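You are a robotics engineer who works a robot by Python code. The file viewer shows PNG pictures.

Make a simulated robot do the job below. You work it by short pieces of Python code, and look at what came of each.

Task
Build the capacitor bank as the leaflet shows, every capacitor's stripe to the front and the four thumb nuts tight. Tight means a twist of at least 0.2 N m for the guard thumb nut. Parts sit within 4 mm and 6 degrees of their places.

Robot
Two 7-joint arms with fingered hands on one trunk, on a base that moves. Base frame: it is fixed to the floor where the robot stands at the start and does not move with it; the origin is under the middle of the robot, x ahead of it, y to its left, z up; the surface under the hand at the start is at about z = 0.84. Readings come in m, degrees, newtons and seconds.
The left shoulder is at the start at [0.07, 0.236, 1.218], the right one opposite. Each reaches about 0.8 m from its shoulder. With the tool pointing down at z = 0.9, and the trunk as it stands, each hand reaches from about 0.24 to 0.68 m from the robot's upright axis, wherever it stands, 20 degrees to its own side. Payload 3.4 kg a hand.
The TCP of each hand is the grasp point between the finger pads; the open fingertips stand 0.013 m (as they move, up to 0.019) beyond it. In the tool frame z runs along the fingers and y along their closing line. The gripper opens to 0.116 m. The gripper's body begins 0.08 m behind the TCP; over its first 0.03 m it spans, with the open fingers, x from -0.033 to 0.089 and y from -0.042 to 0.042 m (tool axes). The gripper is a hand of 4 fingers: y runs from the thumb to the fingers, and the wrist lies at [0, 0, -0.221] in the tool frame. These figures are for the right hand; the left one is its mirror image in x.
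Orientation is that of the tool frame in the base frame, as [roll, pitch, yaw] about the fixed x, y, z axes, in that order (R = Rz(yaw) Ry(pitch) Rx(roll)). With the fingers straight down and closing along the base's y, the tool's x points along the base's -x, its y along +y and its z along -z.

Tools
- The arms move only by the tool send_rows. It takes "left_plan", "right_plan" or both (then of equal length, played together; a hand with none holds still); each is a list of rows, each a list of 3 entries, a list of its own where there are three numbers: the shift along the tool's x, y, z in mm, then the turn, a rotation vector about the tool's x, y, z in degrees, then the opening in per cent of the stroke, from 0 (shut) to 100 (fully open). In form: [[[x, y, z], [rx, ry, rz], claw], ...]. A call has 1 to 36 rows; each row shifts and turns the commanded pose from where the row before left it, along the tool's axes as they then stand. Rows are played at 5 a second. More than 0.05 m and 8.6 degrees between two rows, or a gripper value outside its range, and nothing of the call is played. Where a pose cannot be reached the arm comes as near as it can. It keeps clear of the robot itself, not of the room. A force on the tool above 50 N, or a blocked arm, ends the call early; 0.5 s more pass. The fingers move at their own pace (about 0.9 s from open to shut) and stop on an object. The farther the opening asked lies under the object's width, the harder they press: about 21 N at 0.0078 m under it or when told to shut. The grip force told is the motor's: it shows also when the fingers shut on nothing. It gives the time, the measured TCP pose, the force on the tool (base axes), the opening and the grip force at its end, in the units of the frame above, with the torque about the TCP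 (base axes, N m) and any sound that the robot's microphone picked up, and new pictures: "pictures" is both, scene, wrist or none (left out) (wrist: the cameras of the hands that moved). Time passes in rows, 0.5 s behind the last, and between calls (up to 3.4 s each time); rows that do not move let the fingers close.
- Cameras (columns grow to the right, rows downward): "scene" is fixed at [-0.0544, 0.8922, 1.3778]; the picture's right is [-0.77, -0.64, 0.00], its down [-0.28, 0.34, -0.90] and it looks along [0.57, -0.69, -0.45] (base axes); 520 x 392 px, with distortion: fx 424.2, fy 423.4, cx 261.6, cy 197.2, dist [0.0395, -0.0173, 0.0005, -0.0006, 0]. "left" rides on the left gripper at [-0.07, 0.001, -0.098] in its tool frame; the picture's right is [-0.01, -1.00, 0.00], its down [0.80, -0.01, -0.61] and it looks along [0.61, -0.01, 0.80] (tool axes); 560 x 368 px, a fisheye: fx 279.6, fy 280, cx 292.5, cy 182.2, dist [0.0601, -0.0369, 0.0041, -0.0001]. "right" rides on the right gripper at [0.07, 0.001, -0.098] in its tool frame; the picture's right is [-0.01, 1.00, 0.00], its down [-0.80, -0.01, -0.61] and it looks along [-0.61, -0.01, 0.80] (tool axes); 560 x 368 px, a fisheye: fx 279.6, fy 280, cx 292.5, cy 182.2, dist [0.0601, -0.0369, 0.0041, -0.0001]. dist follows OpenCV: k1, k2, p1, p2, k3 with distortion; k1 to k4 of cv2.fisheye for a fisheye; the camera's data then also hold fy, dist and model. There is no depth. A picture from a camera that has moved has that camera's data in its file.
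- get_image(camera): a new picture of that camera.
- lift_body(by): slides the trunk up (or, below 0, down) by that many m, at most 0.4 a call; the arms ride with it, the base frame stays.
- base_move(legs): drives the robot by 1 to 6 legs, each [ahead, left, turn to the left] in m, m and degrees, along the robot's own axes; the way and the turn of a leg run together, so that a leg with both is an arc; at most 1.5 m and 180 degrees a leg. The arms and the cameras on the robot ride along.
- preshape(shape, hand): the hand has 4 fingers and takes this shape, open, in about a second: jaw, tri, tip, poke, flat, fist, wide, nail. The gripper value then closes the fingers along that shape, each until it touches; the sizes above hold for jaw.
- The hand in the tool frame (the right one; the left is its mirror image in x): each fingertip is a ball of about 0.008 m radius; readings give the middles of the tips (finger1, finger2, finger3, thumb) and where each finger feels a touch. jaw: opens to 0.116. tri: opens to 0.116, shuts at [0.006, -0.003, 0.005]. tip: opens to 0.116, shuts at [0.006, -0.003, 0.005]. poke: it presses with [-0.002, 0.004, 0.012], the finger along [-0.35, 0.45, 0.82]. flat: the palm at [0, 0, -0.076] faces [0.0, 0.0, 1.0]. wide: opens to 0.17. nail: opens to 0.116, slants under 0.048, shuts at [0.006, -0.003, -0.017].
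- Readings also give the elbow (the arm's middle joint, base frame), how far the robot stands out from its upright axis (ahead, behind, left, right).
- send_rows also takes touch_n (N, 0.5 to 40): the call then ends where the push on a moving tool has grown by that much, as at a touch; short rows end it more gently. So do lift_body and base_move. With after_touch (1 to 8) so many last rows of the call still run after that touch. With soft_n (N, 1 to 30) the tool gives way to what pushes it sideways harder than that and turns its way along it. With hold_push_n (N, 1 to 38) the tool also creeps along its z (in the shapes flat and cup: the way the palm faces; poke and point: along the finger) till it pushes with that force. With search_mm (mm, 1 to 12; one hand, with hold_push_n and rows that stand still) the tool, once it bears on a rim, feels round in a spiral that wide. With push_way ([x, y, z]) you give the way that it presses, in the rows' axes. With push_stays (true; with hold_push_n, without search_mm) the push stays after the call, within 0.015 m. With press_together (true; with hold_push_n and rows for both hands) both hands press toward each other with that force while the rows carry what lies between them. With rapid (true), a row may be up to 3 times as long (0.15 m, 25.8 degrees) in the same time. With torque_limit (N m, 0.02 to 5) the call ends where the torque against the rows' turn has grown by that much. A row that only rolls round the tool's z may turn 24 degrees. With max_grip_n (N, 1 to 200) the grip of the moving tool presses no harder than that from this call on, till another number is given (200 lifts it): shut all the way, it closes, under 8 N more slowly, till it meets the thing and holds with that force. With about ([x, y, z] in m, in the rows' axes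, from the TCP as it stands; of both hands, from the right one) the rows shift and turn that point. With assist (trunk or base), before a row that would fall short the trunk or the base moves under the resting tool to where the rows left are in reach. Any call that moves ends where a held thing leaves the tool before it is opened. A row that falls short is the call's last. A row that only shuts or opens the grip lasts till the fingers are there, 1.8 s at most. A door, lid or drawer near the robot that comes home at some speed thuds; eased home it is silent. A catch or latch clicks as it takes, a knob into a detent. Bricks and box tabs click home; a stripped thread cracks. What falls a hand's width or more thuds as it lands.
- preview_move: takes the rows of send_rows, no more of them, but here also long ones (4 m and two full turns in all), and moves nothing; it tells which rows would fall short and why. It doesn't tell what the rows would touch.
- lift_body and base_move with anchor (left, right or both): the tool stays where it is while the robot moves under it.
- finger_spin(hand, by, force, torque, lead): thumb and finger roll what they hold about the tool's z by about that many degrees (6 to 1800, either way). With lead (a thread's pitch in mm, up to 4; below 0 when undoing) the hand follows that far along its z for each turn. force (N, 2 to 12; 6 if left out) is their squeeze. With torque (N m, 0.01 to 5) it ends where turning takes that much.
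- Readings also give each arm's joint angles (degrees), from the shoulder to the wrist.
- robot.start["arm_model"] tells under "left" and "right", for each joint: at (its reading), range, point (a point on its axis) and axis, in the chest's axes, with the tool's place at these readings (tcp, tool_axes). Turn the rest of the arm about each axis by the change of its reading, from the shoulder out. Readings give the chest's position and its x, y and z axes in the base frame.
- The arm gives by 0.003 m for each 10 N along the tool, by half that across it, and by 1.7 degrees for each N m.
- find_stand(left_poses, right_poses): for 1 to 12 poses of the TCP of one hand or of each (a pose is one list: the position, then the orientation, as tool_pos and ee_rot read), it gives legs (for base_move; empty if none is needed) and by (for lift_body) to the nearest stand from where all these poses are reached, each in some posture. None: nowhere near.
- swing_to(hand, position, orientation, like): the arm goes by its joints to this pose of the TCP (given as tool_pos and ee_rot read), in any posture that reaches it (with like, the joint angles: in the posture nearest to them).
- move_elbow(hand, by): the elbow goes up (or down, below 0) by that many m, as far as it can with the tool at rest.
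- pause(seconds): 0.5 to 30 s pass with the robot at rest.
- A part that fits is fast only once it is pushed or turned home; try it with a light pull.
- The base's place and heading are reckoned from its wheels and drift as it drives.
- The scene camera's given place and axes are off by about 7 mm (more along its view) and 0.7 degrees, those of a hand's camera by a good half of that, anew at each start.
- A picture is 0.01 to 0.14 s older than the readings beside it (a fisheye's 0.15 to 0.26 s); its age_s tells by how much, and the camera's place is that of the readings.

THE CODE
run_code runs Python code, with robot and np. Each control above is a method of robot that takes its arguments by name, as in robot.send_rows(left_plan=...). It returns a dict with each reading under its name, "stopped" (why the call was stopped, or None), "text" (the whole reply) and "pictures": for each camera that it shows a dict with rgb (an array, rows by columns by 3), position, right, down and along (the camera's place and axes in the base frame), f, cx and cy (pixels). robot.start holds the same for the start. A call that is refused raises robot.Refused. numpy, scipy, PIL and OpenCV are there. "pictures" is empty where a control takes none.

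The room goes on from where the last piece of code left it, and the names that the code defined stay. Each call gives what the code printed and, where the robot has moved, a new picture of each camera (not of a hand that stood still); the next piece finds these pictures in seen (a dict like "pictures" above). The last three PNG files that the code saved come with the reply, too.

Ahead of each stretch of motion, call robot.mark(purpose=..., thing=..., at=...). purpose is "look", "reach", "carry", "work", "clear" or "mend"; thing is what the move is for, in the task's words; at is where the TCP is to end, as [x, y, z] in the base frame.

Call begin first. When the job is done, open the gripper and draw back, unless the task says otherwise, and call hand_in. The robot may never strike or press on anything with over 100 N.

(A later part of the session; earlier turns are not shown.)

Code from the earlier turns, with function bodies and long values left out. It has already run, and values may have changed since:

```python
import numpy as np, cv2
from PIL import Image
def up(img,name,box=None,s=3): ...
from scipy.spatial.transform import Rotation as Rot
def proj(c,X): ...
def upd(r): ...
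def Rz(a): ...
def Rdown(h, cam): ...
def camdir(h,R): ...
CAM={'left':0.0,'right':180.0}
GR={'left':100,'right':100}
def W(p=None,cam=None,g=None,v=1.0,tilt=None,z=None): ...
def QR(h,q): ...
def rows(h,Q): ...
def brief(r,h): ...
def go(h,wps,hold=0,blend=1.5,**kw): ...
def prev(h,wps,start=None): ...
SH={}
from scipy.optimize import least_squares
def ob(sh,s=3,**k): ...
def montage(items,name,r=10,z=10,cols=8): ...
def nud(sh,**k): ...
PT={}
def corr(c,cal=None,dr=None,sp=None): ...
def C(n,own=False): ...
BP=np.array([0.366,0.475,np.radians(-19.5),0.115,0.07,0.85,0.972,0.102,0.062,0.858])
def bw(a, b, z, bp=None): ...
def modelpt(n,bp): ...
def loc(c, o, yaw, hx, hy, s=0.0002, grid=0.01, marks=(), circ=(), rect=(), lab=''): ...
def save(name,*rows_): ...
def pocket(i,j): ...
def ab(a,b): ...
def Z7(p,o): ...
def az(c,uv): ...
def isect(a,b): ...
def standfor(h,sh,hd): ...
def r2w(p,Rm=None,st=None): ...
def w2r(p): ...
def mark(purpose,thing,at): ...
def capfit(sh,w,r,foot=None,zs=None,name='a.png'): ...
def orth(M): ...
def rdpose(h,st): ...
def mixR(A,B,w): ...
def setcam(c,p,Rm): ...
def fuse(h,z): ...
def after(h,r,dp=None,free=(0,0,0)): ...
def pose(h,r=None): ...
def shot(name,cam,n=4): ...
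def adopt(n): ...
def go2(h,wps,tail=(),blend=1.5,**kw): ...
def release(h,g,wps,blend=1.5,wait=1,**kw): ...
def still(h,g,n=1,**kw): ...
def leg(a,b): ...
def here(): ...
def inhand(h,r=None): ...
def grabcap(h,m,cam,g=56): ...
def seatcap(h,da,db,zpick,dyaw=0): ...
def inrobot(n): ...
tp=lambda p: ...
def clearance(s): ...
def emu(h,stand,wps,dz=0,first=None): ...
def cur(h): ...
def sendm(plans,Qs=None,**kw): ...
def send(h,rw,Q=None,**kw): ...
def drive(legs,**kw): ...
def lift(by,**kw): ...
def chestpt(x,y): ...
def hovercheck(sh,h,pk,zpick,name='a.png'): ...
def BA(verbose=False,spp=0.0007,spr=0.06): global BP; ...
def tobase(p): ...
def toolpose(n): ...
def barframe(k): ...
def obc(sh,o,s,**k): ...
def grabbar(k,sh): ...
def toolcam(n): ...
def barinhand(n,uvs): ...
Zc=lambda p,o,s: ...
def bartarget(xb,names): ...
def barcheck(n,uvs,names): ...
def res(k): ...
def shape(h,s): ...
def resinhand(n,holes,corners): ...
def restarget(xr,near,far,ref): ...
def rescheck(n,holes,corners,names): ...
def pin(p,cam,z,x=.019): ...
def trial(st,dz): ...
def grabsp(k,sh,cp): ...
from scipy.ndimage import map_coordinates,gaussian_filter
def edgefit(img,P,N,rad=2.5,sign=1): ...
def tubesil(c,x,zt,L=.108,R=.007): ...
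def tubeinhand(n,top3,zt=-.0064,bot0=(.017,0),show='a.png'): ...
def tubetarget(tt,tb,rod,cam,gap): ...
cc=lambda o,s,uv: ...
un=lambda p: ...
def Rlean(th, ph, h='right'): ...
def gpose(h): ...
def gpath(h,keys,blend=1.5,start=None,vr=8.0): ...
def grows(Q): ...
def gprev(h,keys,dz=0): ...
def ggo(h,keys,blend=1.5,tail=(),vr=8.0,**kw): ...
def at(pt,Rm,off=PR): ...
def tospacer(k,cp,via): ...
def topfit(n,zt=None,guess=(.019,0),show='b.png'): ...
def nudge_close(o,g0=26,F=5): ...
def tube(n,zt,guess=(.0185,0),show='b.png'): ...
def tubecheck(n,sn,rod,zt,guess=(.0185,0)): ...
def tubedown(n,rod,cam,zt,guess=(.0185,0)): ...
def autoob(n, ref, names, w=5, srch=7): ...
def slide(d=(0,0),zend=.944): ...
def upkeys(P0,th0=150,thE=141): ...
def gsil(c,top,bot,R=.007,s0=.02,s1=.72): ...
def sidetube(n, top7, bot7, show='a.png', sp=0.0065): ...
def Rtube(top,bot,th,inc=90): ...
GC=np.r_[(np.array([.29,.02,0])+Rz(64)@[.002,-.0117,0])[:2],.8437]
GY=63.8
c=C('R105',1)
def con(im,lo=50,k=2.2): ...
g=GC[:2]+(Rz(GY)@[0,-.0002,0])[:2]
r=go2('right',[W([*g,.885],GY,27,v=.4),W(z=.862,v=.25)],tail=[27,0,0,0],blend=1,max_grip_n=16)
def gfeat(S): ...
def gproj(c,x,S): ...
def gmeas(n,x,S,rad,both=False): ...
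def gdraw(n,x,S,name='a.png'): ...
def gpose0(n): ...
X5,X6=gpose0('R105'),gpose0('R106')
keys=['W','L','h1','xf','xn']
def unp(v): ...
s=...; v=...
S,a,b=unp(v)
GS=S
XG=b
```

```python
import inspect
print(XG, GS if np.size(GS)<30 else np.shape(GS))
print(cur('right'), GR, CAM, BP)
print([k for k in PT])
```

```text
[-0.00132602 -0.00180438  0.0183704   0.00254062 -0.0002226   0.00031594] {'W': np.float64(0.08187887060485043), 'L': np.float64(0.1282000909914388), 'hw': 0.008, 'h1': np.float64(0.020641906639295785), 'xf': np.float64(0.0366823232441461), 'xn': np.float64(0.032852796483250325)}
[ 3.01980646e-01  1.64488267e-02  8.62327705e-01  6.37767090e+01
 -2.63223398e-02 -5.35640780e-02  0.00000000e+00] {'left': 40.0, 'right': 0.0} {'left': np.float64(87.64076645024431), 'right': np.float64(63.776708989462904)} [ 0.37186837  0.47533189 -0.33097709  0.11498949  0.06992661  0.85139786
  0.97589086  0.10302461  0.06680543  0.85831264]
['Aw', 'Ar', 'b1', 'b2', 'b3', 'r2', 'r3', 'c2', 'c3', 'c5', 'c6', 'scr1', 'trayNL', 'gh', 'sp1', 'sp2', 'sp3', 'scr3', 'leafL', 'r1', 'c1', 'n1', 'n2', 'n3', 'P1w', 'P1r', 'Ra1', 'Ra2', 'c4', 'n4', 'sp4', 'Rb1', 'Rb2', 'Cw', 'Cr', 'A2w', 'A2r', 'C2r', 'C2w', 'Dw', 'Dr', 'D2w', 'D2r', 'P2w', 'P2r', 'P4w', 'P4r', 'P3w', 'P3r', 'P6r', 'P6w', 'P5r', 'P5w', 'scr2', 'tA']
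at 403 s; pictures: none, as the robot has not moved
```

```python
c=71.04; cr=np.radians(c)
off=(-0.0018)*np.array([np.cos(cr),np.sin(cr)])+XG[1]*np.array([np.sin(cr),-np.cos(cr)])
T=BP[:2]-off
print(T)
mark('carry','guard',[T[0],T[1],0.978])
p0=cur('right')
wps=[W((p0[0],p0[1],0.880),v=0.4),W((.325,.03,.93),v=0.7),W((.385,.12,1.0),cam=66,v=0.8),W((.405,.25,1.014),cam=69,v=0.8),W((T[0],T[1]-0.02,1.014),cam=c,v=0.8),W((T[0],T[1],1.006),cam=c,v=0.4)]
print(prev('right',wps))
r=go2('right',wps,tail=[0,0,0])
print(r['text'][:900])
shot('R107','right'); shot('S105','scene')
```

```text
[0.37415969 0.47644798]
19 rows: every row is in reach
right fingertips at the last pose, as now bent (base frame): [[0.392, 0.489, 1.003], [0.38, 0.453, 1.002], [0.354, 0.461, 1.003], [0.368, 0.497, 1.003]]
{'stopped': None, 'text': 'every row is in reach\nright fingertips at the last pose, as now bent (base frame): [[0.392, 0.489, 1.003], [0.38, 0.453, 1.002], [0.354, 0.461, 1.003], [0.368, 0.497, 1.003]]', 'every row is in reach': '', 'right fingertips at the last pose, as now bent (base frame)': [[0.392, 0.489, 1.003], [0.38, 0.453, 1.002], [0.354, 0.461, 1.003], [0.368, 0.497, 1.003]], 'pictures': {}}
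right t 407.9 stop None pos [0.3739 0.4758 1.0066] cam 71.0 tilt [0. 0.] F [0.5, -0.1, -2.8] T [0.02, 0.0, 0.02] w 0.0136 gf 16.6 q [69.8, 16.7, -86.6, 99.7, 70.4, -90.7, 117.8]
    right_mean force: [0.29, 0.05, -2.57] | right_touch: [[0.0191, 0.0071, 0.0041], [-0.0191, 0.0063, 0.004], [-0.0187, -0.0085, 0.0043], [0.0191, -0.0088, 0.0041]] | right joints allow a turn about the tool's z of: [70.0, -290.0]
t: 407.9
left_tool_pos: [0.083, 0.7777, 0.7997]
left_ee_rot: [-179.7, 0.0, -92.5]
left_ft_force: [-0.6, -0.2, -0.3]
left_mean force: [-0.24, 0.24, 0.15]
left_wrist_torque: [-0.03, -0.01, -0.03]
left_grip_width: 0.0474
left_grip_force: 0.1
left_shape: jaw
left_fingertips: [[-0.0187, 0.0305, 0.0041], [0.0194, 0.0315, 0.0033], [0.0195, -0.031, 0.0037], [-0.0195, -0.0314, 0.0039]]
left_joint angles: [-49.2, 40.1, 8.5, 114.7, -144.6, 65.1, -8.2]
left_elbow: [-0.1815, 0.7321, 1.1674]
right_tool_pos: [0.3745, 0.4726, 1.0077]
right_ee_rot: [-180.0, 0.0, 70.8]
right_ft_force: [0.5, -0.1, -2.8]
right_mean force: [0.29, 0.05, -2.57]
right_wrist_torque: [0.02, 0.0, 0.02]
right_grip_width: 0.0136
right_grip_force: 16.6
right_shape: jaw
right_fingertips: [[0.0193, 0.0107, 0.0038], [-0.0192, 0.0105, 0.0041], [-0.0186, -0.0143, 0.004], [0.019, -0.0139, 0.0052]]
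right_touch: [[0.0191, 0.0071, 0.0041], [-
at 408 s; pictures: scene, right
```

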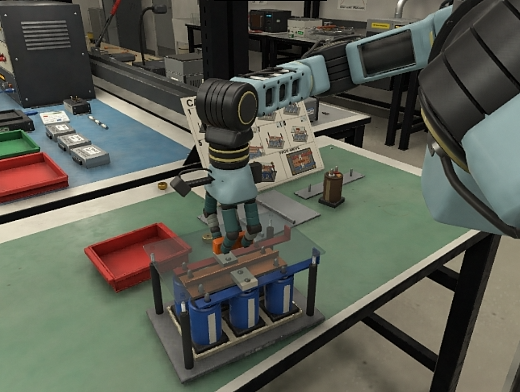

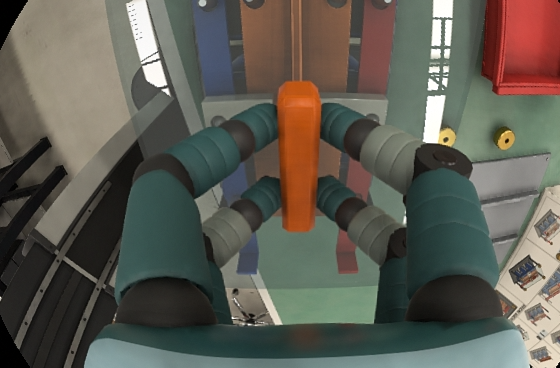

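```python
print(C('R107').keys() if hasattr(C('R107'),'keys') else type(C('R107')))
cR=C('R107'); cS=C('S105')
from PIL import Image, ImageDraw
up(cR['rgb'],'a.png',None,3)
up(cS['rgb'],'b.png',(135,205,335,330),7)
gdraw('R107',XG,GS,'c.png')
for k in ['n1','n2','scr1','scr2','scr3','trayNL','P1w','P1r','P2w','P2r','P3w','P3r','P4w','P4r','P5w','P5r','P6w','P6r','tA']:
    print(k,np.round(PT[k],4),np.round(proj(cR,PT[k]),1))
```

```text
dict_keys(['position', 'right', 'down', 'along', 'f', 'cx', 'cy', 'fy', 'dist', 'model', 'age_s', 'rgb', 'cam', 'stand', 'st', 'tp', 'tR'])
n1 [0.5065 0.3603 0.8559] [445.9 138.8]
n2 [0.5931 0.3338 0.8561] [507.1 140.2]
scr1 [0.4728 0.0621 0.8456] [421.3 279.5]
scr2 [ 0.5859 -0.0062  0.8456] [472.  280.1]
scr3 [ 0.5072 -0.2395  0.8456] [431.2 330.3]
trayNL [0.5125 0.3104 0.8426] [446.4 166.2]
P1w [0.4156 0.5339 0.956 ] [340.9  -6.5]
P1r [0.4385 0.5266 0.9561] [387.9  -3.5]
P2w [0.3921 0.4675 0.9562] [333.3 120.3]
P2r [0.4149 0.4596 0.9561] [373.3 121.1]
P3w [0.3691 0.4021 0.9562] [325.7 208.3]
P3r [0.3917 0.3945 0.9563] [357.8 207.8]
P4w [0.3049 0.4245 0.9561] [232.7 208.4]
P4r [0.3276 0.4163 0.956 ] [265.4 208.7]
P5w [0.3278 0.4897 0.9562] [217.9 122.2]
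P5r [0.3502 0.4817 0.9563] [257.5 121.3]
P6w [0.3504 0.5555 0.9561] [202.3   0.4]
P6r [0.3732 0.5478 0.9562] [249.4  -4.5]
tA [0.5263 0.4108 0.8472] [456.1  89.7]
at 408 s; pictures: a.png, b.png, c.png
```

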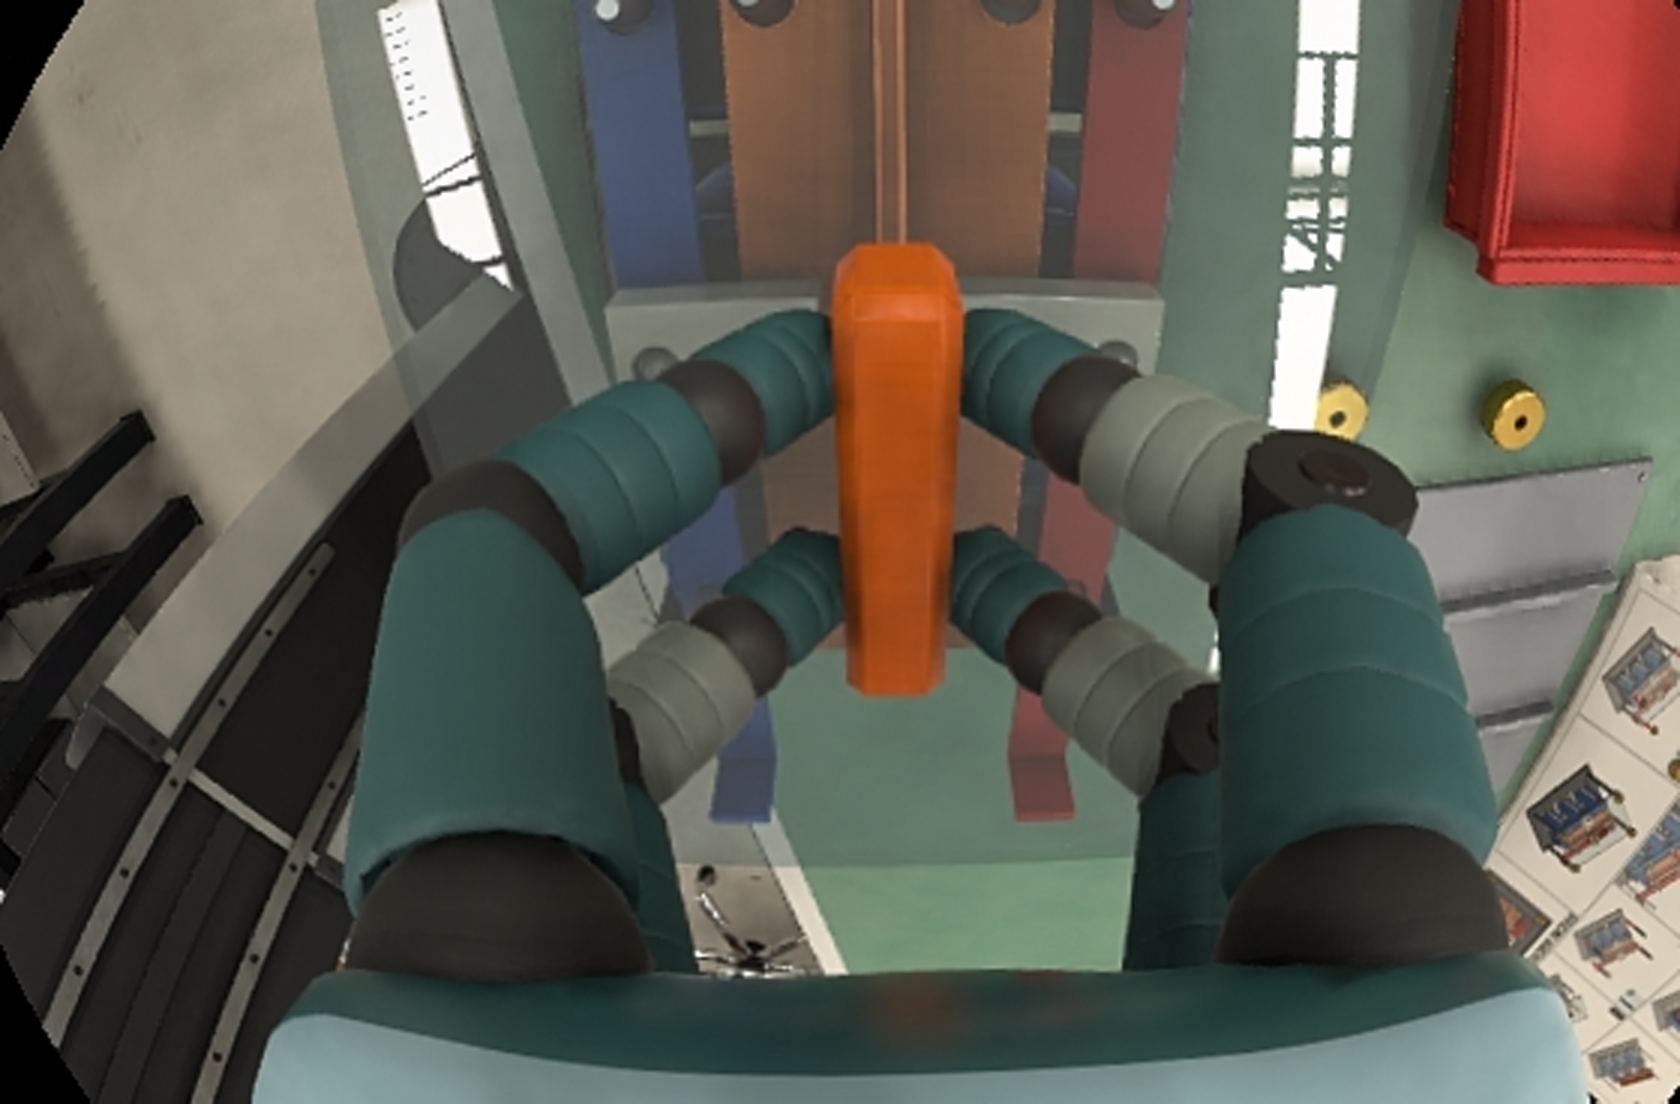

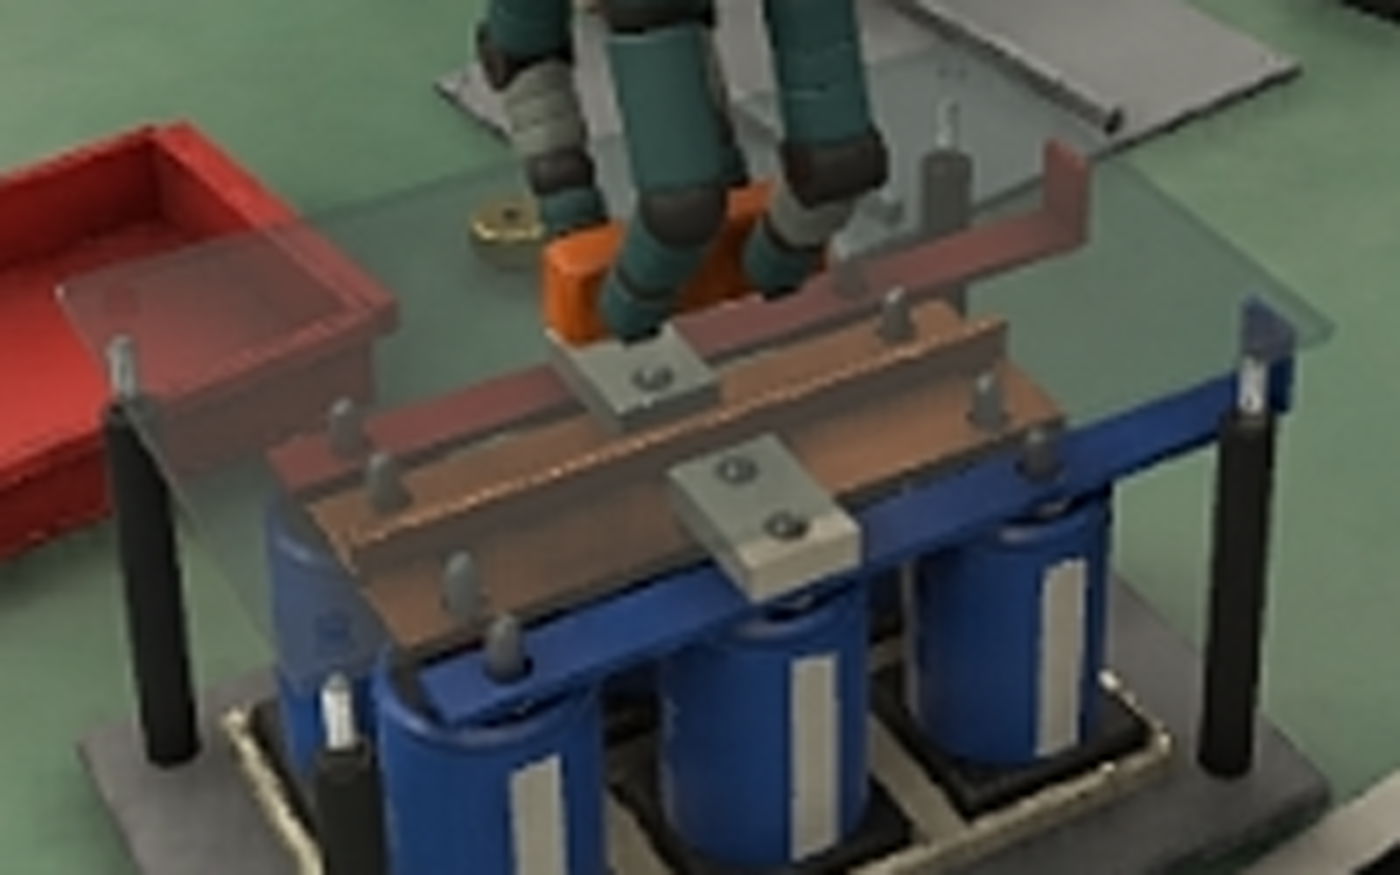

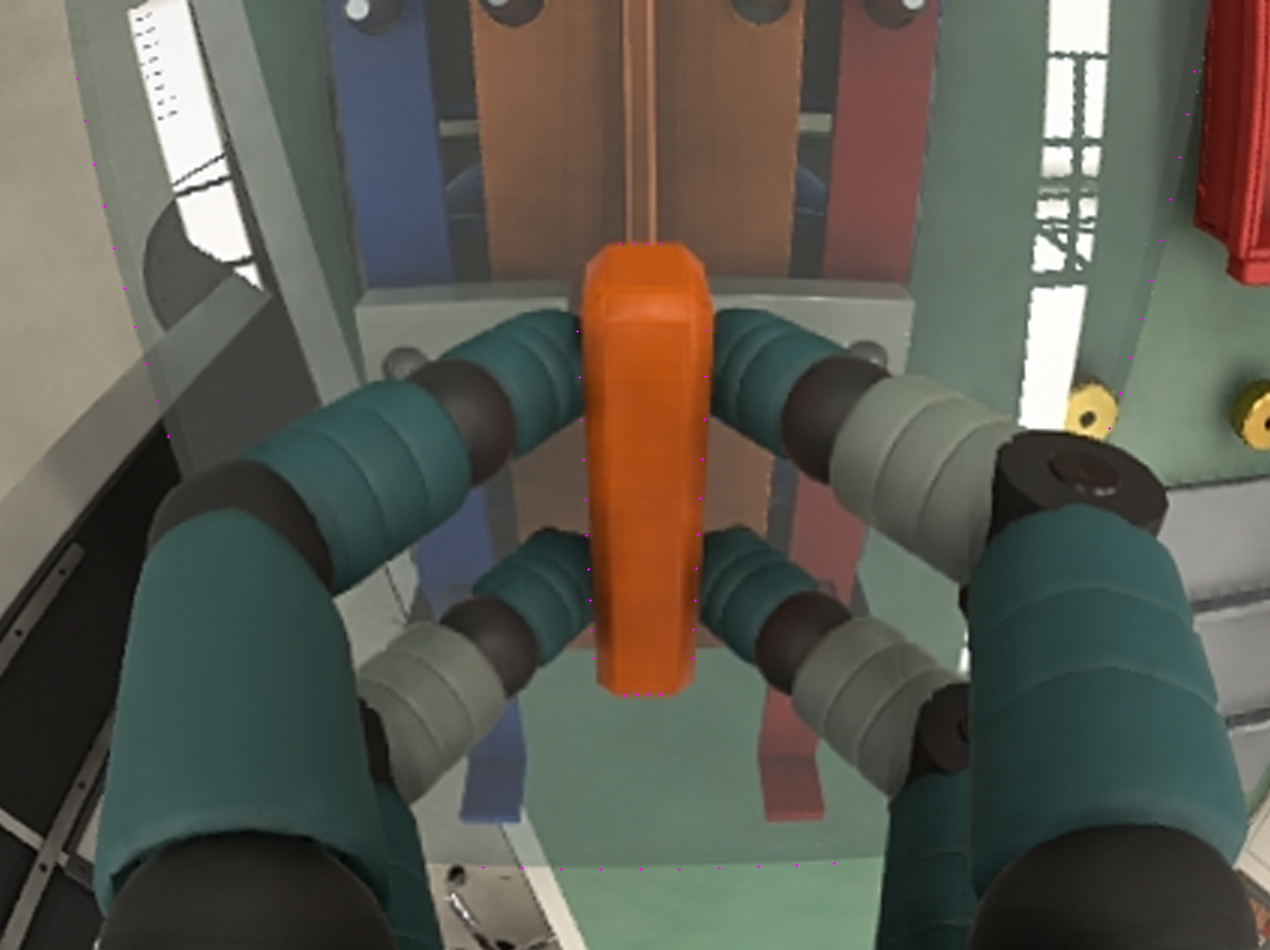

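```python
from scipy.optimize import least_squares
def gfit(n,x0,S,its=(4,3,2,2)):
    x=np.array(x0,float); tc=toolcam(n)
    for rad in its:
        tgt,N,w=gmeas(n,x,S,rad)
        def f(y):
            d=((gproj(tc,y,S)-tgt)*N).sum(1)*w
            return np.r_[d,(y[:3]-x0[:3])/0.004,(y[3:]-x0[3:])/0.02]
        s=least_squares(f,x,loss='soft_l1',f_scale=0.5); x=s.x
    res=f(x)[:-6]
    return x,res,w
try:
    x,res,w=gfit('R107',XG,GS)
    print(np.round(x[:3]*1e3,2),np.round(np.degrees(x[3:]),2),np.sqrt((res[w>0]**2).mean()),(w>0).sum(),len(w)); print(np.round(res,1))
    gdraw('R107',x,GS,'c.png')
except Exception as e:
    import traceback; traceback.print_exc()
    print(gproj(toolcam('R107'),XG,GS))
up(cR['rgb'],'a.png',(185,0,405,140),7)
up(cR['rgb'],'b.png',(425,115,560,175),10)
```

```text
Traceback (most recent call last):
  File "code165", line 13, in <module>
    x,res,w=gfit('R107',XG,GS)
            ~~~~^^^^^^^^^^^^^^
  File "code165", line 9, in gfit
    s=least_squares(f,x,loss='soft_l1',f_scale=0.5); x=s.x
  File "code165", line 7, in f
    d=((gproj(tc,y,S)-tgt)*N).sum(1)*w
        ~~~~~~~~~~~~~^~~~
ValueError: setting an array element with a sequence. The requested array has an inhomogeneous shape after 2 dimensions. The detected shape was (3, 58) + inhomogeneous part.
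(array([[481.09567119,  23.24269573],
       [478.65930608,  37.66737199],
       [475.96413041,  51.93192174],
       [473.04382898,  65.96407775],
       [469.93368166,  79.69972745],
       [466.66926017,  93.08406903],
       [463.28527539, 106.07218269],
       [459.81463518, 118.62906646],
       [456.28774135, 130.72922715],
       [452.73202595, 142.35593816],
       [318.72702763, 109.76587254],
       [318.12359872, 124.90820318],
       [317.51635552, 139.25603391],
       [316.91151261, 152.81111039],
       [316.3140067 , 165.58842602],
       [315.72764752, 177.61261392],
       [315.15528314, 188.91492251],
       [314.59896168, 199.53078529],
       [314.060079  , 209.49793383],
       [313.53950808, 218.85497608],
       [108.70116428,  25.56679005],
       [111.41025261,  40.04744519],
       [114.36492704,  54.36056664],
       [117.53021198,  68.43284453],
       [120.8698552 ,  82.19950446],
       [124.34765372,  95.60546185],
       [127.92860564, 108.60586155],
       [131.5798305 , 121.16606056],
       [135.27123458, 133.26115381],
       [138.97592694, 144.87516383],
       [275.27909445, 110.07816208],
       [275.94640255, 125.22432962],
       [276.59994665, 139.57368992],
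       [277.23603111, 153.12834503],
       [277.851998  , 165.90363143],
       [278.44606214, 177.9244954 ],
       [279.01714969, 189.22246096],
       [279.56475139, 199.83319778],
       [280.08879534, 209.79463588],
       [280.58954057, 219.14554752],
       [243.97750873, 288.77348402],
       [256.88869277, 289.11092383],
       [269.93597475, 289.32250016],
       [283.07362874, 289.40517097],
       [296.25428948, 289.35725354],
       [309.42978796, 289.17846775],
       [322.55201503, 288.8699467 ],
       [335.57378497, 288.4342147 ],
       [348.44967074, 287.87513218],
       [361.13678213, 287.19780805],
       [291.12461296, 231.19485811],
       [289.18959337,  80.80620328],
       [295.07745312, 231.16498916],
       [293.90214154,  80.75732666],
       [299.03013189, 231.1297609 ],
       [298.61458829,  80.72428372],
       [302.98135187, 231.08918581],
       [303.32472761,  80.70708416]]), array([[ 0.98772451,  0.15620593],
       [ 0.98441434,  0.17586475],
       [ 0.98090359,  0.19449457],
       [ 0.97724605,  0.21210883],
       [ 0.97348966,  0.22873102],
       [ 0.96967622,  0.24439317],
       [ 0.96584134,  0.25913413],
       [ 0.96201463,  0.2729979 ],
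       [ 0.95822009,  0.28603193],
       [ 0.95447667,  0.29828557],
       [ 0.99925977,  0.03846953],
       [ 0.99915774,  0.04103426],
       [ 0.99905717,  0.04341404],
       [ 0.9989585 ,  0.045628  ],
       [ 0.99886201,  0.04769356],
       [ 0.99876786,  0.04962618],
       [ 0.99867612,  0.05143941],
       [ 0.99858681,  0.05314496],
       [ 0.99849993,  0.05475294],
       [ 0.99841547,  0.05627205],
       [-0.98459676,  0.17484058],
       [-0.98107952,  0.1936052 ],
       [-0.9774072 ,  0.21136502],
       [-0.97362914,  0.22813656],
       [-0.96978887,  0.24394578],
       [-0.9659238 ,  0.25882661],
       [-0.96206531,  0.27281923],
       [-0.95823903,  0.28596847],
       [-0.95446525,  0.29832213],
       [-0.95075955,  0.30992948],
       [-0.99906294,  0.043281  ],
       [-0.9989952 ,  0.04481741],
       [-0.99893021,  0.04624312],
       [-0.99886792,  0.04756968],
       [-0.9988082 ,  0.04880756],
       [-0.99875092,  0.04996602],
       [-0.99869594,  0.05105318],
       [-0.99864312,  0.05207603],
       [-0.99859236,  0.05304061],
       [-0.99854353,  0.05395209],
       [-0.03094792,  0.999521  ],
       [-0.02103801,  0.99977868],
       [-0.01111754,  0.9999382 ],
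       [-0.00118956,  0.99999929],
       [ 0.00874406,  0.99996177],
       [ 0.01868198,  0.99982548],
       [ 0.02862267,  0.99959029],
       [ 0.03856373,  0.99925614],
       [ 0.04850125,  0.99882312],
       [ 0.05842948,  0.99829154],
       [ 0.00697982,  0.99997564],
       [-0.01230247, -0.99992432],
       [ 0.0083358 ,  0.99996526],
       [-0.00894342, -0.99996001],
       [ 0.00969202,  0.99995303],
       [-0.00558362, -0.99998441],
       [ 0.01104856,  0.99993896],
       [-0.00222309, -0.99999753]]), array([0, 0, 0, 0, 0, 0, 0, 0, 0, 0, 1, 1, 1, 1, 1, 1, 1, 1, 1, 1, 0, 0,
       0, 0, 0, 0, 0, 0, 0, 0, 1, 1, 1, 1, 1, 1, 1, 1, 1, 1, 0, 0, 0, 0,
       0, 0, 0, 0, 0, 0, 1, 1, 1, 1, 1, 1, 1, 1]))
at 408 s; pictures: a.png, b.png
```

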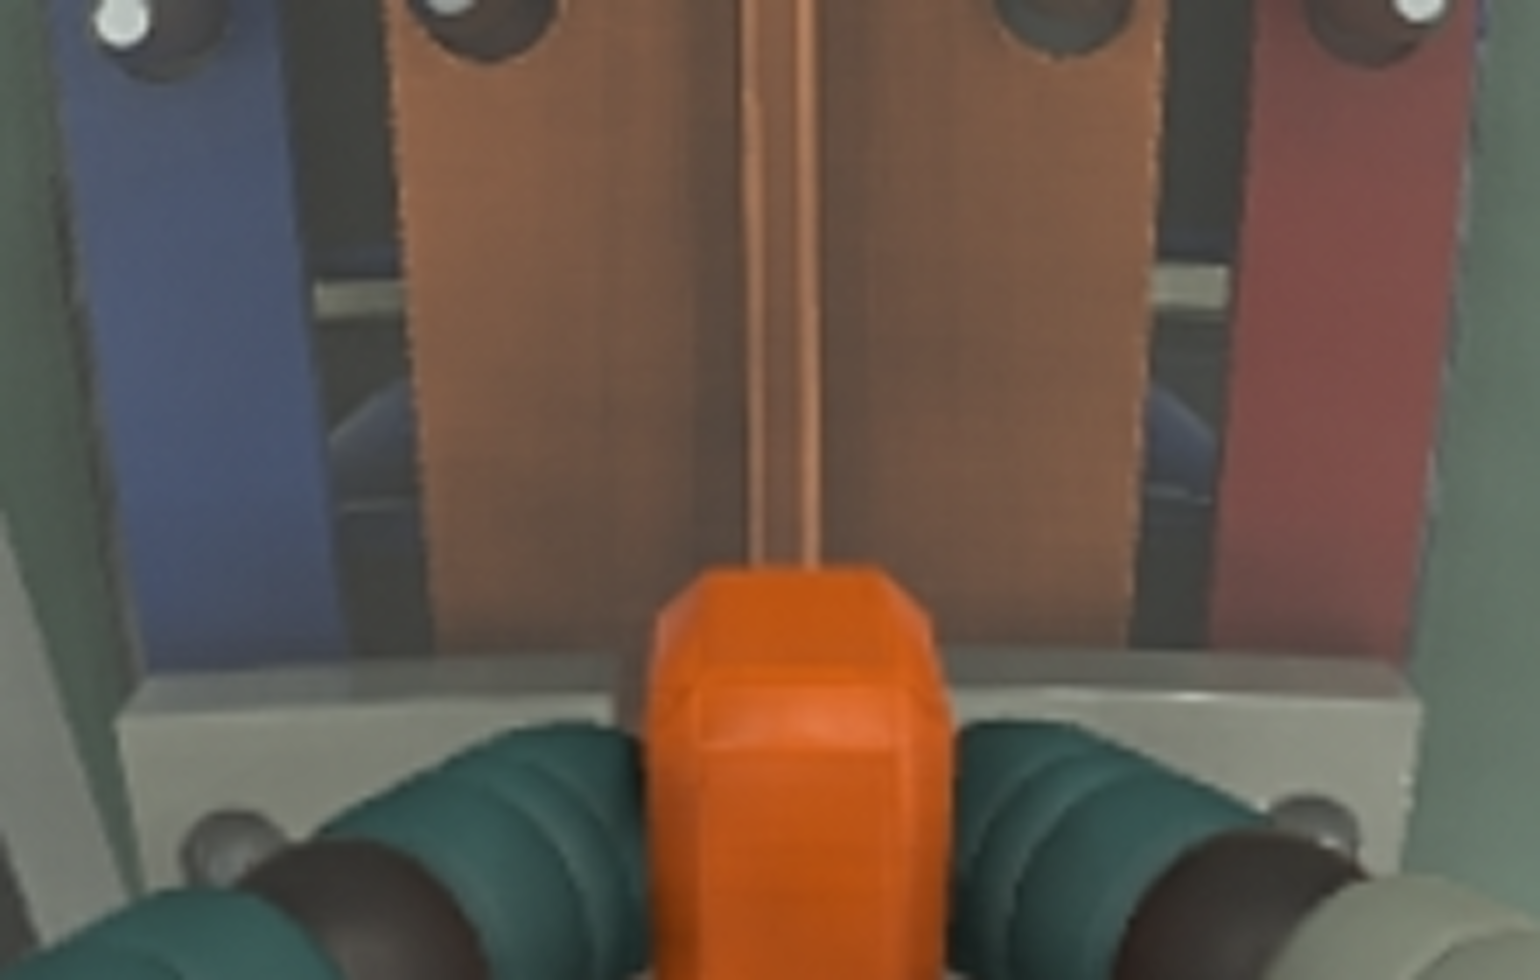

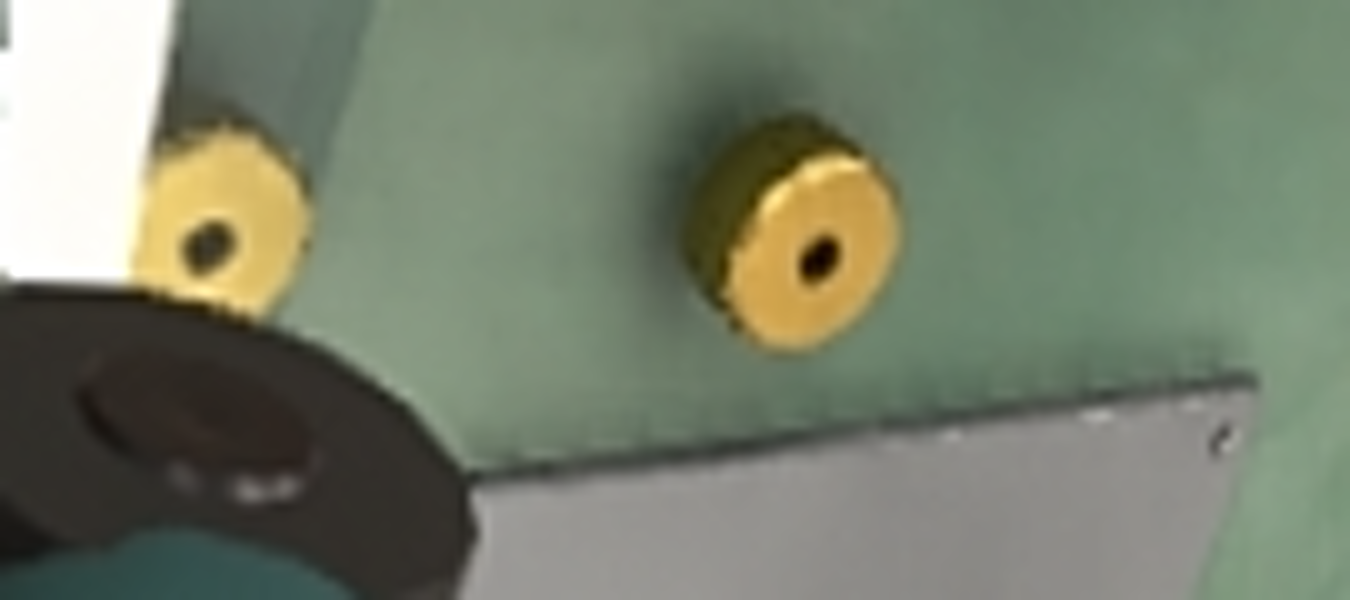

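```python
def gfit(n,x0,S,its=(4,3,2,2)):
    x=np.array(x0,float); tc=toolcam(n)
    for rad in its:
        tgt,N,w=gmeas(n,x,S,rad)
        def f(y):
            d=((gproj(tc,y,S)[0]-tgt)*N).sum(1)*w
            return np.r_[np.nan_to_num(d),(y[:3]-x0[:3])/0.004,(y[3:]-x0[3:])/0.02]
        s=least_squares(f,x,loss='soft_l1',f_scale=0.5); x=s.x
    res=f(x)[:-6]
    return x,res,w
x,res,w=gfit('R107',XG,GS)
print(np.round(x[:3]*1e3,2),np.round(np.degrees(x[3:]),2),np.sqrt((res[w>0]**2).mean()),(w>0).sum(),len(w)); print(np.round(res,1))
XG2=x
gdraw('R107',x,GS,'c.png')
# observations (pixel = offset + px/s - 0.5)
def px(u,v,o,s): return ((o[0]+u/s)*3,(o[1]+v/s)*3)
ob('R107',s=3,n1=px(209,246,(425,115),10),n2=px(818,258,(425,115),10),P6w=px(123,20,(185,0),7),P1r=px(1419,-2,(185,0),7))
BA(); adopt('R107')
print(toolpose('R107'), cur('right'), BP[:3])
for k in ['n1','n2','P6w','P1r','P5w','P2r']:
    print(k,np.round(proj(C('R107'),PT[k]),1), np.round(proj(C('R107',1),PT[k]),1))
```

```text
[-1.18 -1.32 18.04] [0.32 0.46 0.08] 0.2914493201056597 58 58
[ 0.5  0.1  0.3  0.3 -0.1  0.3 -0.1  0.2 -0.2 -1.3 -0.2 -0.1 -0.  -0.
  0.5 -0.2  0.3 -0.   0.1  0.1  0.2 -0.1  0.2  0.1 -0.1  0.1 -0.1 -0.1
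 -0.2  0.9  0.1 -0.3 -0.   0.2  0.2 -0.2 -0.   0.1  0.2 -0.  -0.1 -0.
 -0.   0.1 -0.1  0.4  0.3  0.1  0.2  0.  -0.3  0.1 -0.3 -0.2 -0.3 -0.2
 -0.4 -0.2]
rms px 0.34 big []
right [-3.4  2.8  1.5] [-0.16 -0.11 -0.01] BP [0.3719 0.4753] -18.97 [0.115  0.0699 0.8514 0.9759 0.103  0.0668 0.8583] stand [-0.76  1.25  0.12]
{'R102': [0.46, 0.1, -0.16, -0.02, -0.01, 0.01], 'R105': [-0.35, 0.02, -0.48, 0.02, 0.02, -0.01], 'R107': [0.42, 0.93, 0.27, -0.01, -0.01, -0.01]}
(array([0.37427443, 0.47684799, 1.00664594]), array([[ 3.26662973e-01,  9.45140667e-01,  6.48860020e-04],
       [ 9.45140865e-01, -3.26663046e-01,  6.07904175e-06],
       [ 2.17704140e-04,  6.11278323e-04, -9.99999789e-01]])) [3.74274435e-01 4.76847986e-01 1.00664594e+00 7.09987607e+01
 1.32841684e-04 1.82480834e-04 0.00000000e+00] [ 0.37187276  0.47532909 -0.33100207]
n1 [445.9 138.9] [445.4 139.5]
n2 [507.  140.2] [506.5 140.8]
P6w [202.3   0.6] [202.3   2.6]
P1r [387.9  -3.1] [387.4  -1.2]
P5w [217.9 122.4] [218.1 123.8]
P2r [373.3 121.3] [372.8 122.6]
at 408 s; pictures: c.png
```

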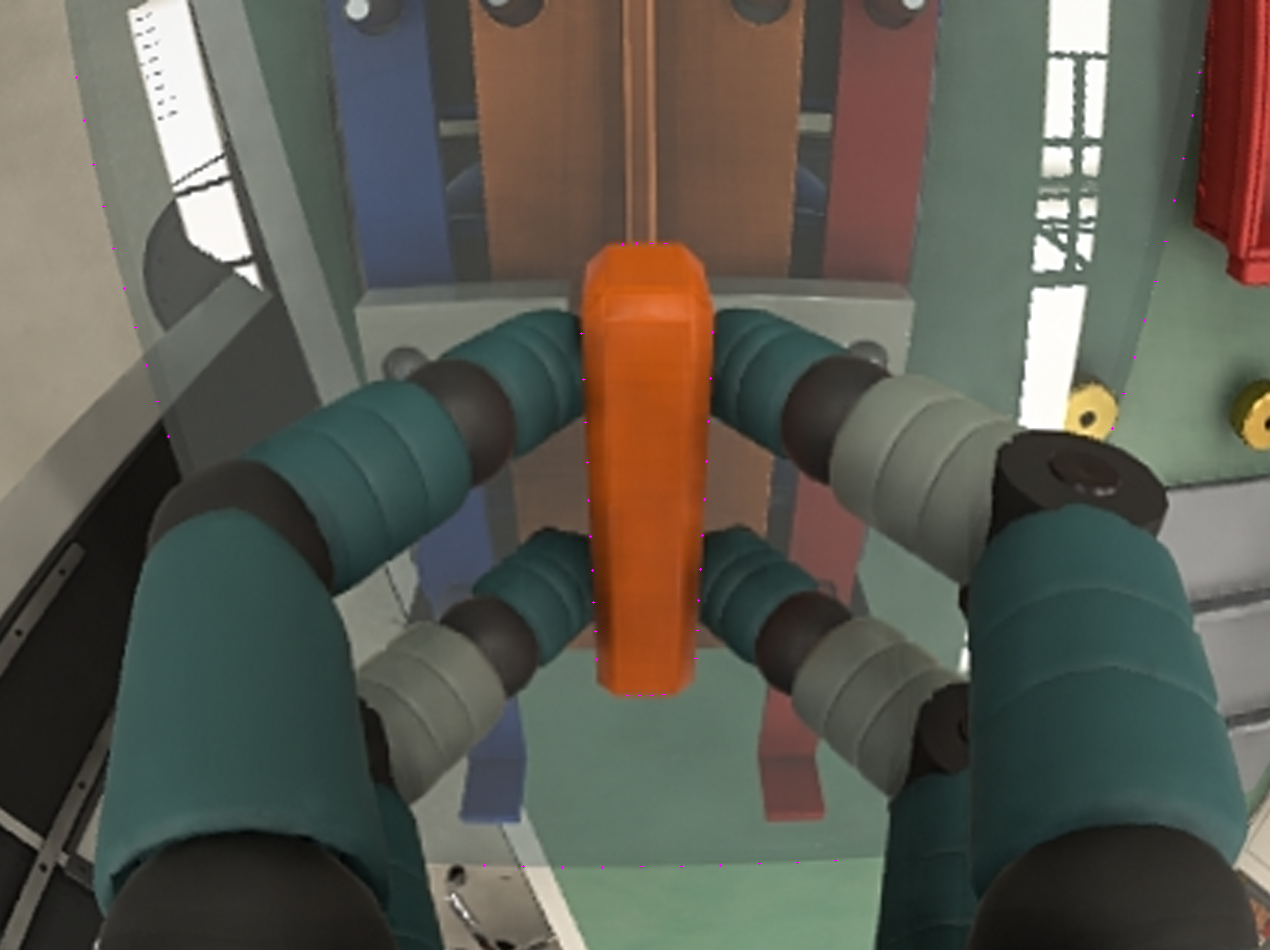

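```python
from scipy.spatial.transform import Rotation as Ro
p,R=toolpose('R107')
def holes(x,p,R):
    Rg=R@Ro.from_rotvec(x[3:]).as_matrix(); o=p+R@x[:3]
    return {k:o+Rg@np.array([sx*0.115,sy*0.07,0.002]) for k,(sx,sy) in dict(FL=(1,-1),BL=(1,1),FR=(-1,-1),BR=(-1,1)).items()}
H=holes(XG2,p,R)
cS=C('S105')
for k in H:
    rt=modelpt('rt'+k,BP)
    d=H[k]-rt
    print(k,np.round(H[k],4),'d tool',np.round(R.T@d*1e3,1),'scene hole',np.round((proj(cS,H[k])+0.5-[135,205])*7),'rod',np.round((proj(cS,rt)+0.5-[135,205])*7))
ims=[]
for k in ['FL','BL','FR','BR']:
    u,v=proj(cS,H[k]); u=int(u); v=int(v)
    a=cS['rgb'][v-8:v+20,u-12:u+12].astype(float)
    a=(a-np.percentile(a,1))/(np.percentile(a,95)-np.percentile(a,1)); a=np.clip(a,0,1)*255
    im=Image.fromarray(a.astype(np.uint8)).resize((24*16,28*16),Image.BICUBIC); dr=ImageDraw.Draw(im)
    for P,col in ((H[k],'magenta'),(modelpt('rt'+k,BP),'cyan')):
        q=(proj(cS,P)+0.5-[u-12,v-8])*16; dr.ellipse([q[0]-2,q[1]-2,q[0]+2,q[1]+2],fill=col)
    ims.append(np.array(im))
Image.fromarray(np.hstack(ims)).save('a.png')
```

```text
FL [0.3442 0.6078 0.9879] d tool [  1.3   0.7 -12. ] scene hole [325. 637.] rod [337. 684.]
BL [0.4765 0.5619 0.9872] d tool [  0.9   0.9 -11.3] scene hole [112. 302.] rod [121. 343.]
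FR [0.2688 0.3905 0.986 ] d tool [  1.3   0.  -10.1] scene hole [1252.  322.] rod [1254.  356.]
BR [0.4011 0.3446 0.9853] d tool [ 0.8  0.2 -9.4] scene hole [944.  73.] rod [946. 102.]
at 408 s; pictures: a.png
```

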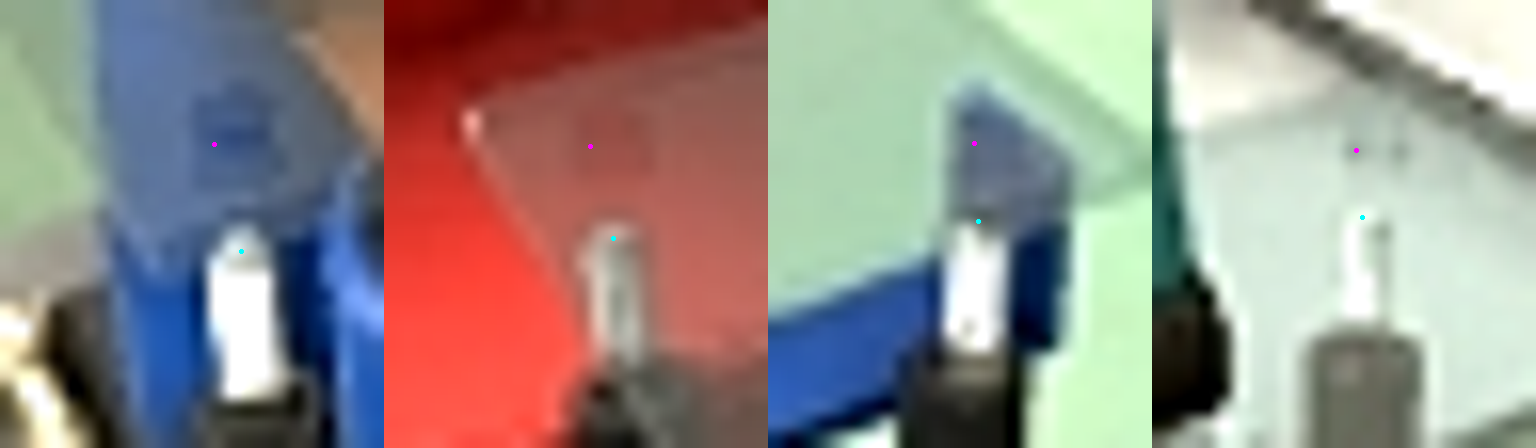

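```python
p0=cur('right')
d=R@np.array([0.0005,-0.0003,0])
tx,ty=p0[0]+d[0],p0[1]+d[1]
r=go2('right',[W((tx,ty,1.0015),cam=71.1,v=0.15),W((tx,ty,0.9765),v=0.12)],tail=[0],touch_n=4)
shot('R108','right'); shot('S106','scene')
up(C('S106')['rgb'],'b.png',(135,205,335,330),7)
```

```text
right t 410.1 stop stopped in row 8 (right hand): the force on the tool changed by as much as was asked; the commanded pose now lies on the row's line, as far along as the tool got pos [0.3741 0.4774 0.9813] cam 71.0 tilt [-0.03  0.01] F [-1.2, -0.2, -0.3] T [-0.05, 0.03, 0.01] w 0.0136 gf 16.1 q [67.4, 16.3, -88.3, 97.5, 67.9, -88.2, 116.8]
    right_touch: [[0.0184, 0.0067, 0.0044], [-0.0188, 0.007, 0.0038], [-0.0195, -0.0088, 0.004], [0.0186, -0.0094, 0.0036]] | right joints allow a turn about the tool's z of: [80.0, -290.0] | stopped in row 8 (right hand): the force on the tool changed by as much as was asked; the commanded pose now lies on the row's line, as far along as the tool got
at 410 s; pictures: scene, right, b.png
```

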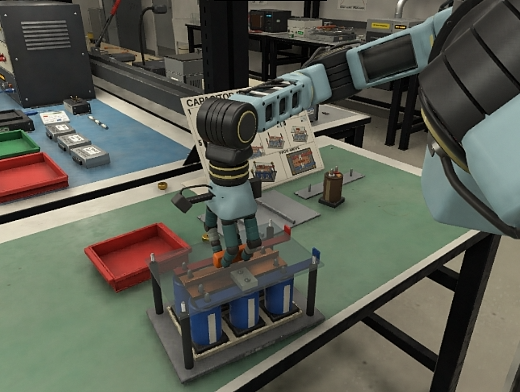

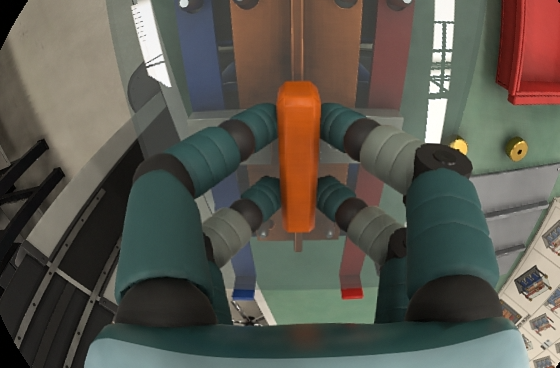

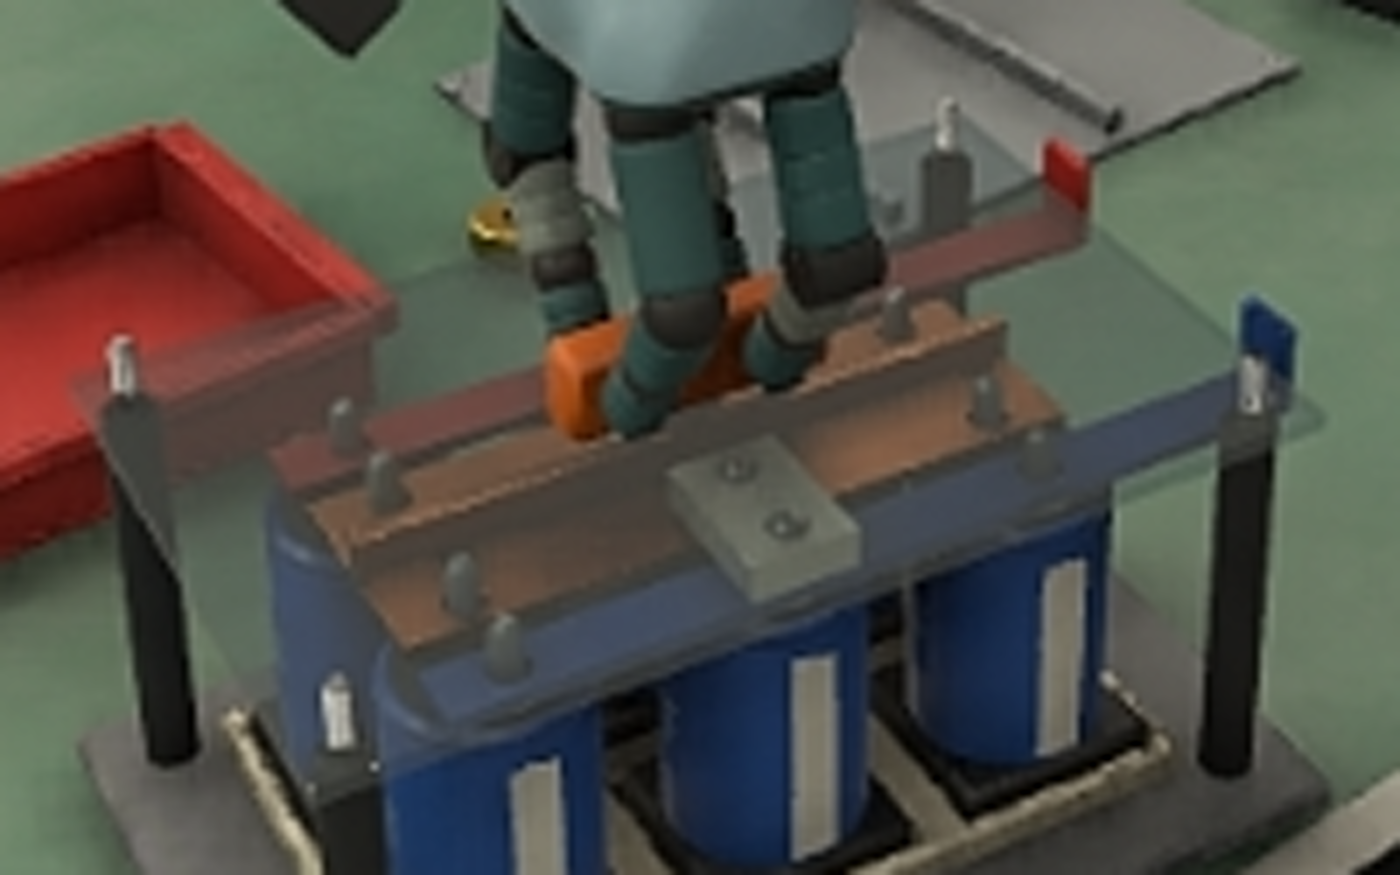

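```python
p0=cur('right')
hv=pin(PT['n1'],251,0.985)
print(hv)
wps=[W((p0[0],p0[1],1.008),g=35,v=0.6),W((0.43,0.44,1.02),cam=150,g=70),W((hv[0],hv[1]+0.005,1.005),cam=235,g=100),W(hv,cam=251)]
r=prev('right',wps)
if 'every row is in reach' in r['text']:
    mark('clear','guard',[p0[0],p0[1],1.008])
    r=release('right',25,[W((p0[0],p0[1],1.008),g=35,v=0.6)])
    mark('reach','thumb nut',list(pin(PT['n1'],251,0.8555)))
    r=go2('right',wps[1:])
    r=shape('right','tip')
    shot('R109','right'); shot('S107','scene')
    up(C('S107')['rgb'],'b.png',(135,205,335,330),7)
    up(C('R109')['rgb'],'a.png',None,3)
```

```text
[np.float64(0.5127453641806817), np.float64(0.378288971202973), 0.985]
25 rows: every row is in reach
right fingertips at the last pose, as now bent (base frame): [[0.496, 0.361, 0.981], [0.509, 0.397, 0.981], [0.532, 0.389, 0.981], [0.52, 0.353, 0.981]]
right t 412.2 stop None pos [0.3741 0.4771 1.008 ] cam 71.0 tilt [0. 0.] F [0.4, 0.7, 0.7] T [-0.01, 0.01, -0.01] w 0.041 gf 0.0 q [69.3, 16.6, -85.9, 99.5, 70.1, -91.2, 117.5]
    right joints allow a turn about the tool's z of: [70.0, -290.0]
right t 417.7 stop None pos [0.5125 0.3781 0.9849] cam 250.9 tilt [0.01 0.03] F [-0.5, 0.3, -0.2] T [0.0, -0.01, 0.01] w 0.1153 gf 0.1 q [76.6, 31.7, -93.5, 86.9, 79.1, -78.8, -87.9]
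    right joints allow a turn about the tool's z of: [260.0, -80.0]
t: 418.6 [[0.0191, 0.0664, 0.0049], [-0.0188, 0.0657, 0.0046], [-0.0191, -0.0657, 0.0045], [0.0188, -0.0661, 0.0037]] 0.1153
at 419 s; pictures: scene, right, b.png, a.png
```

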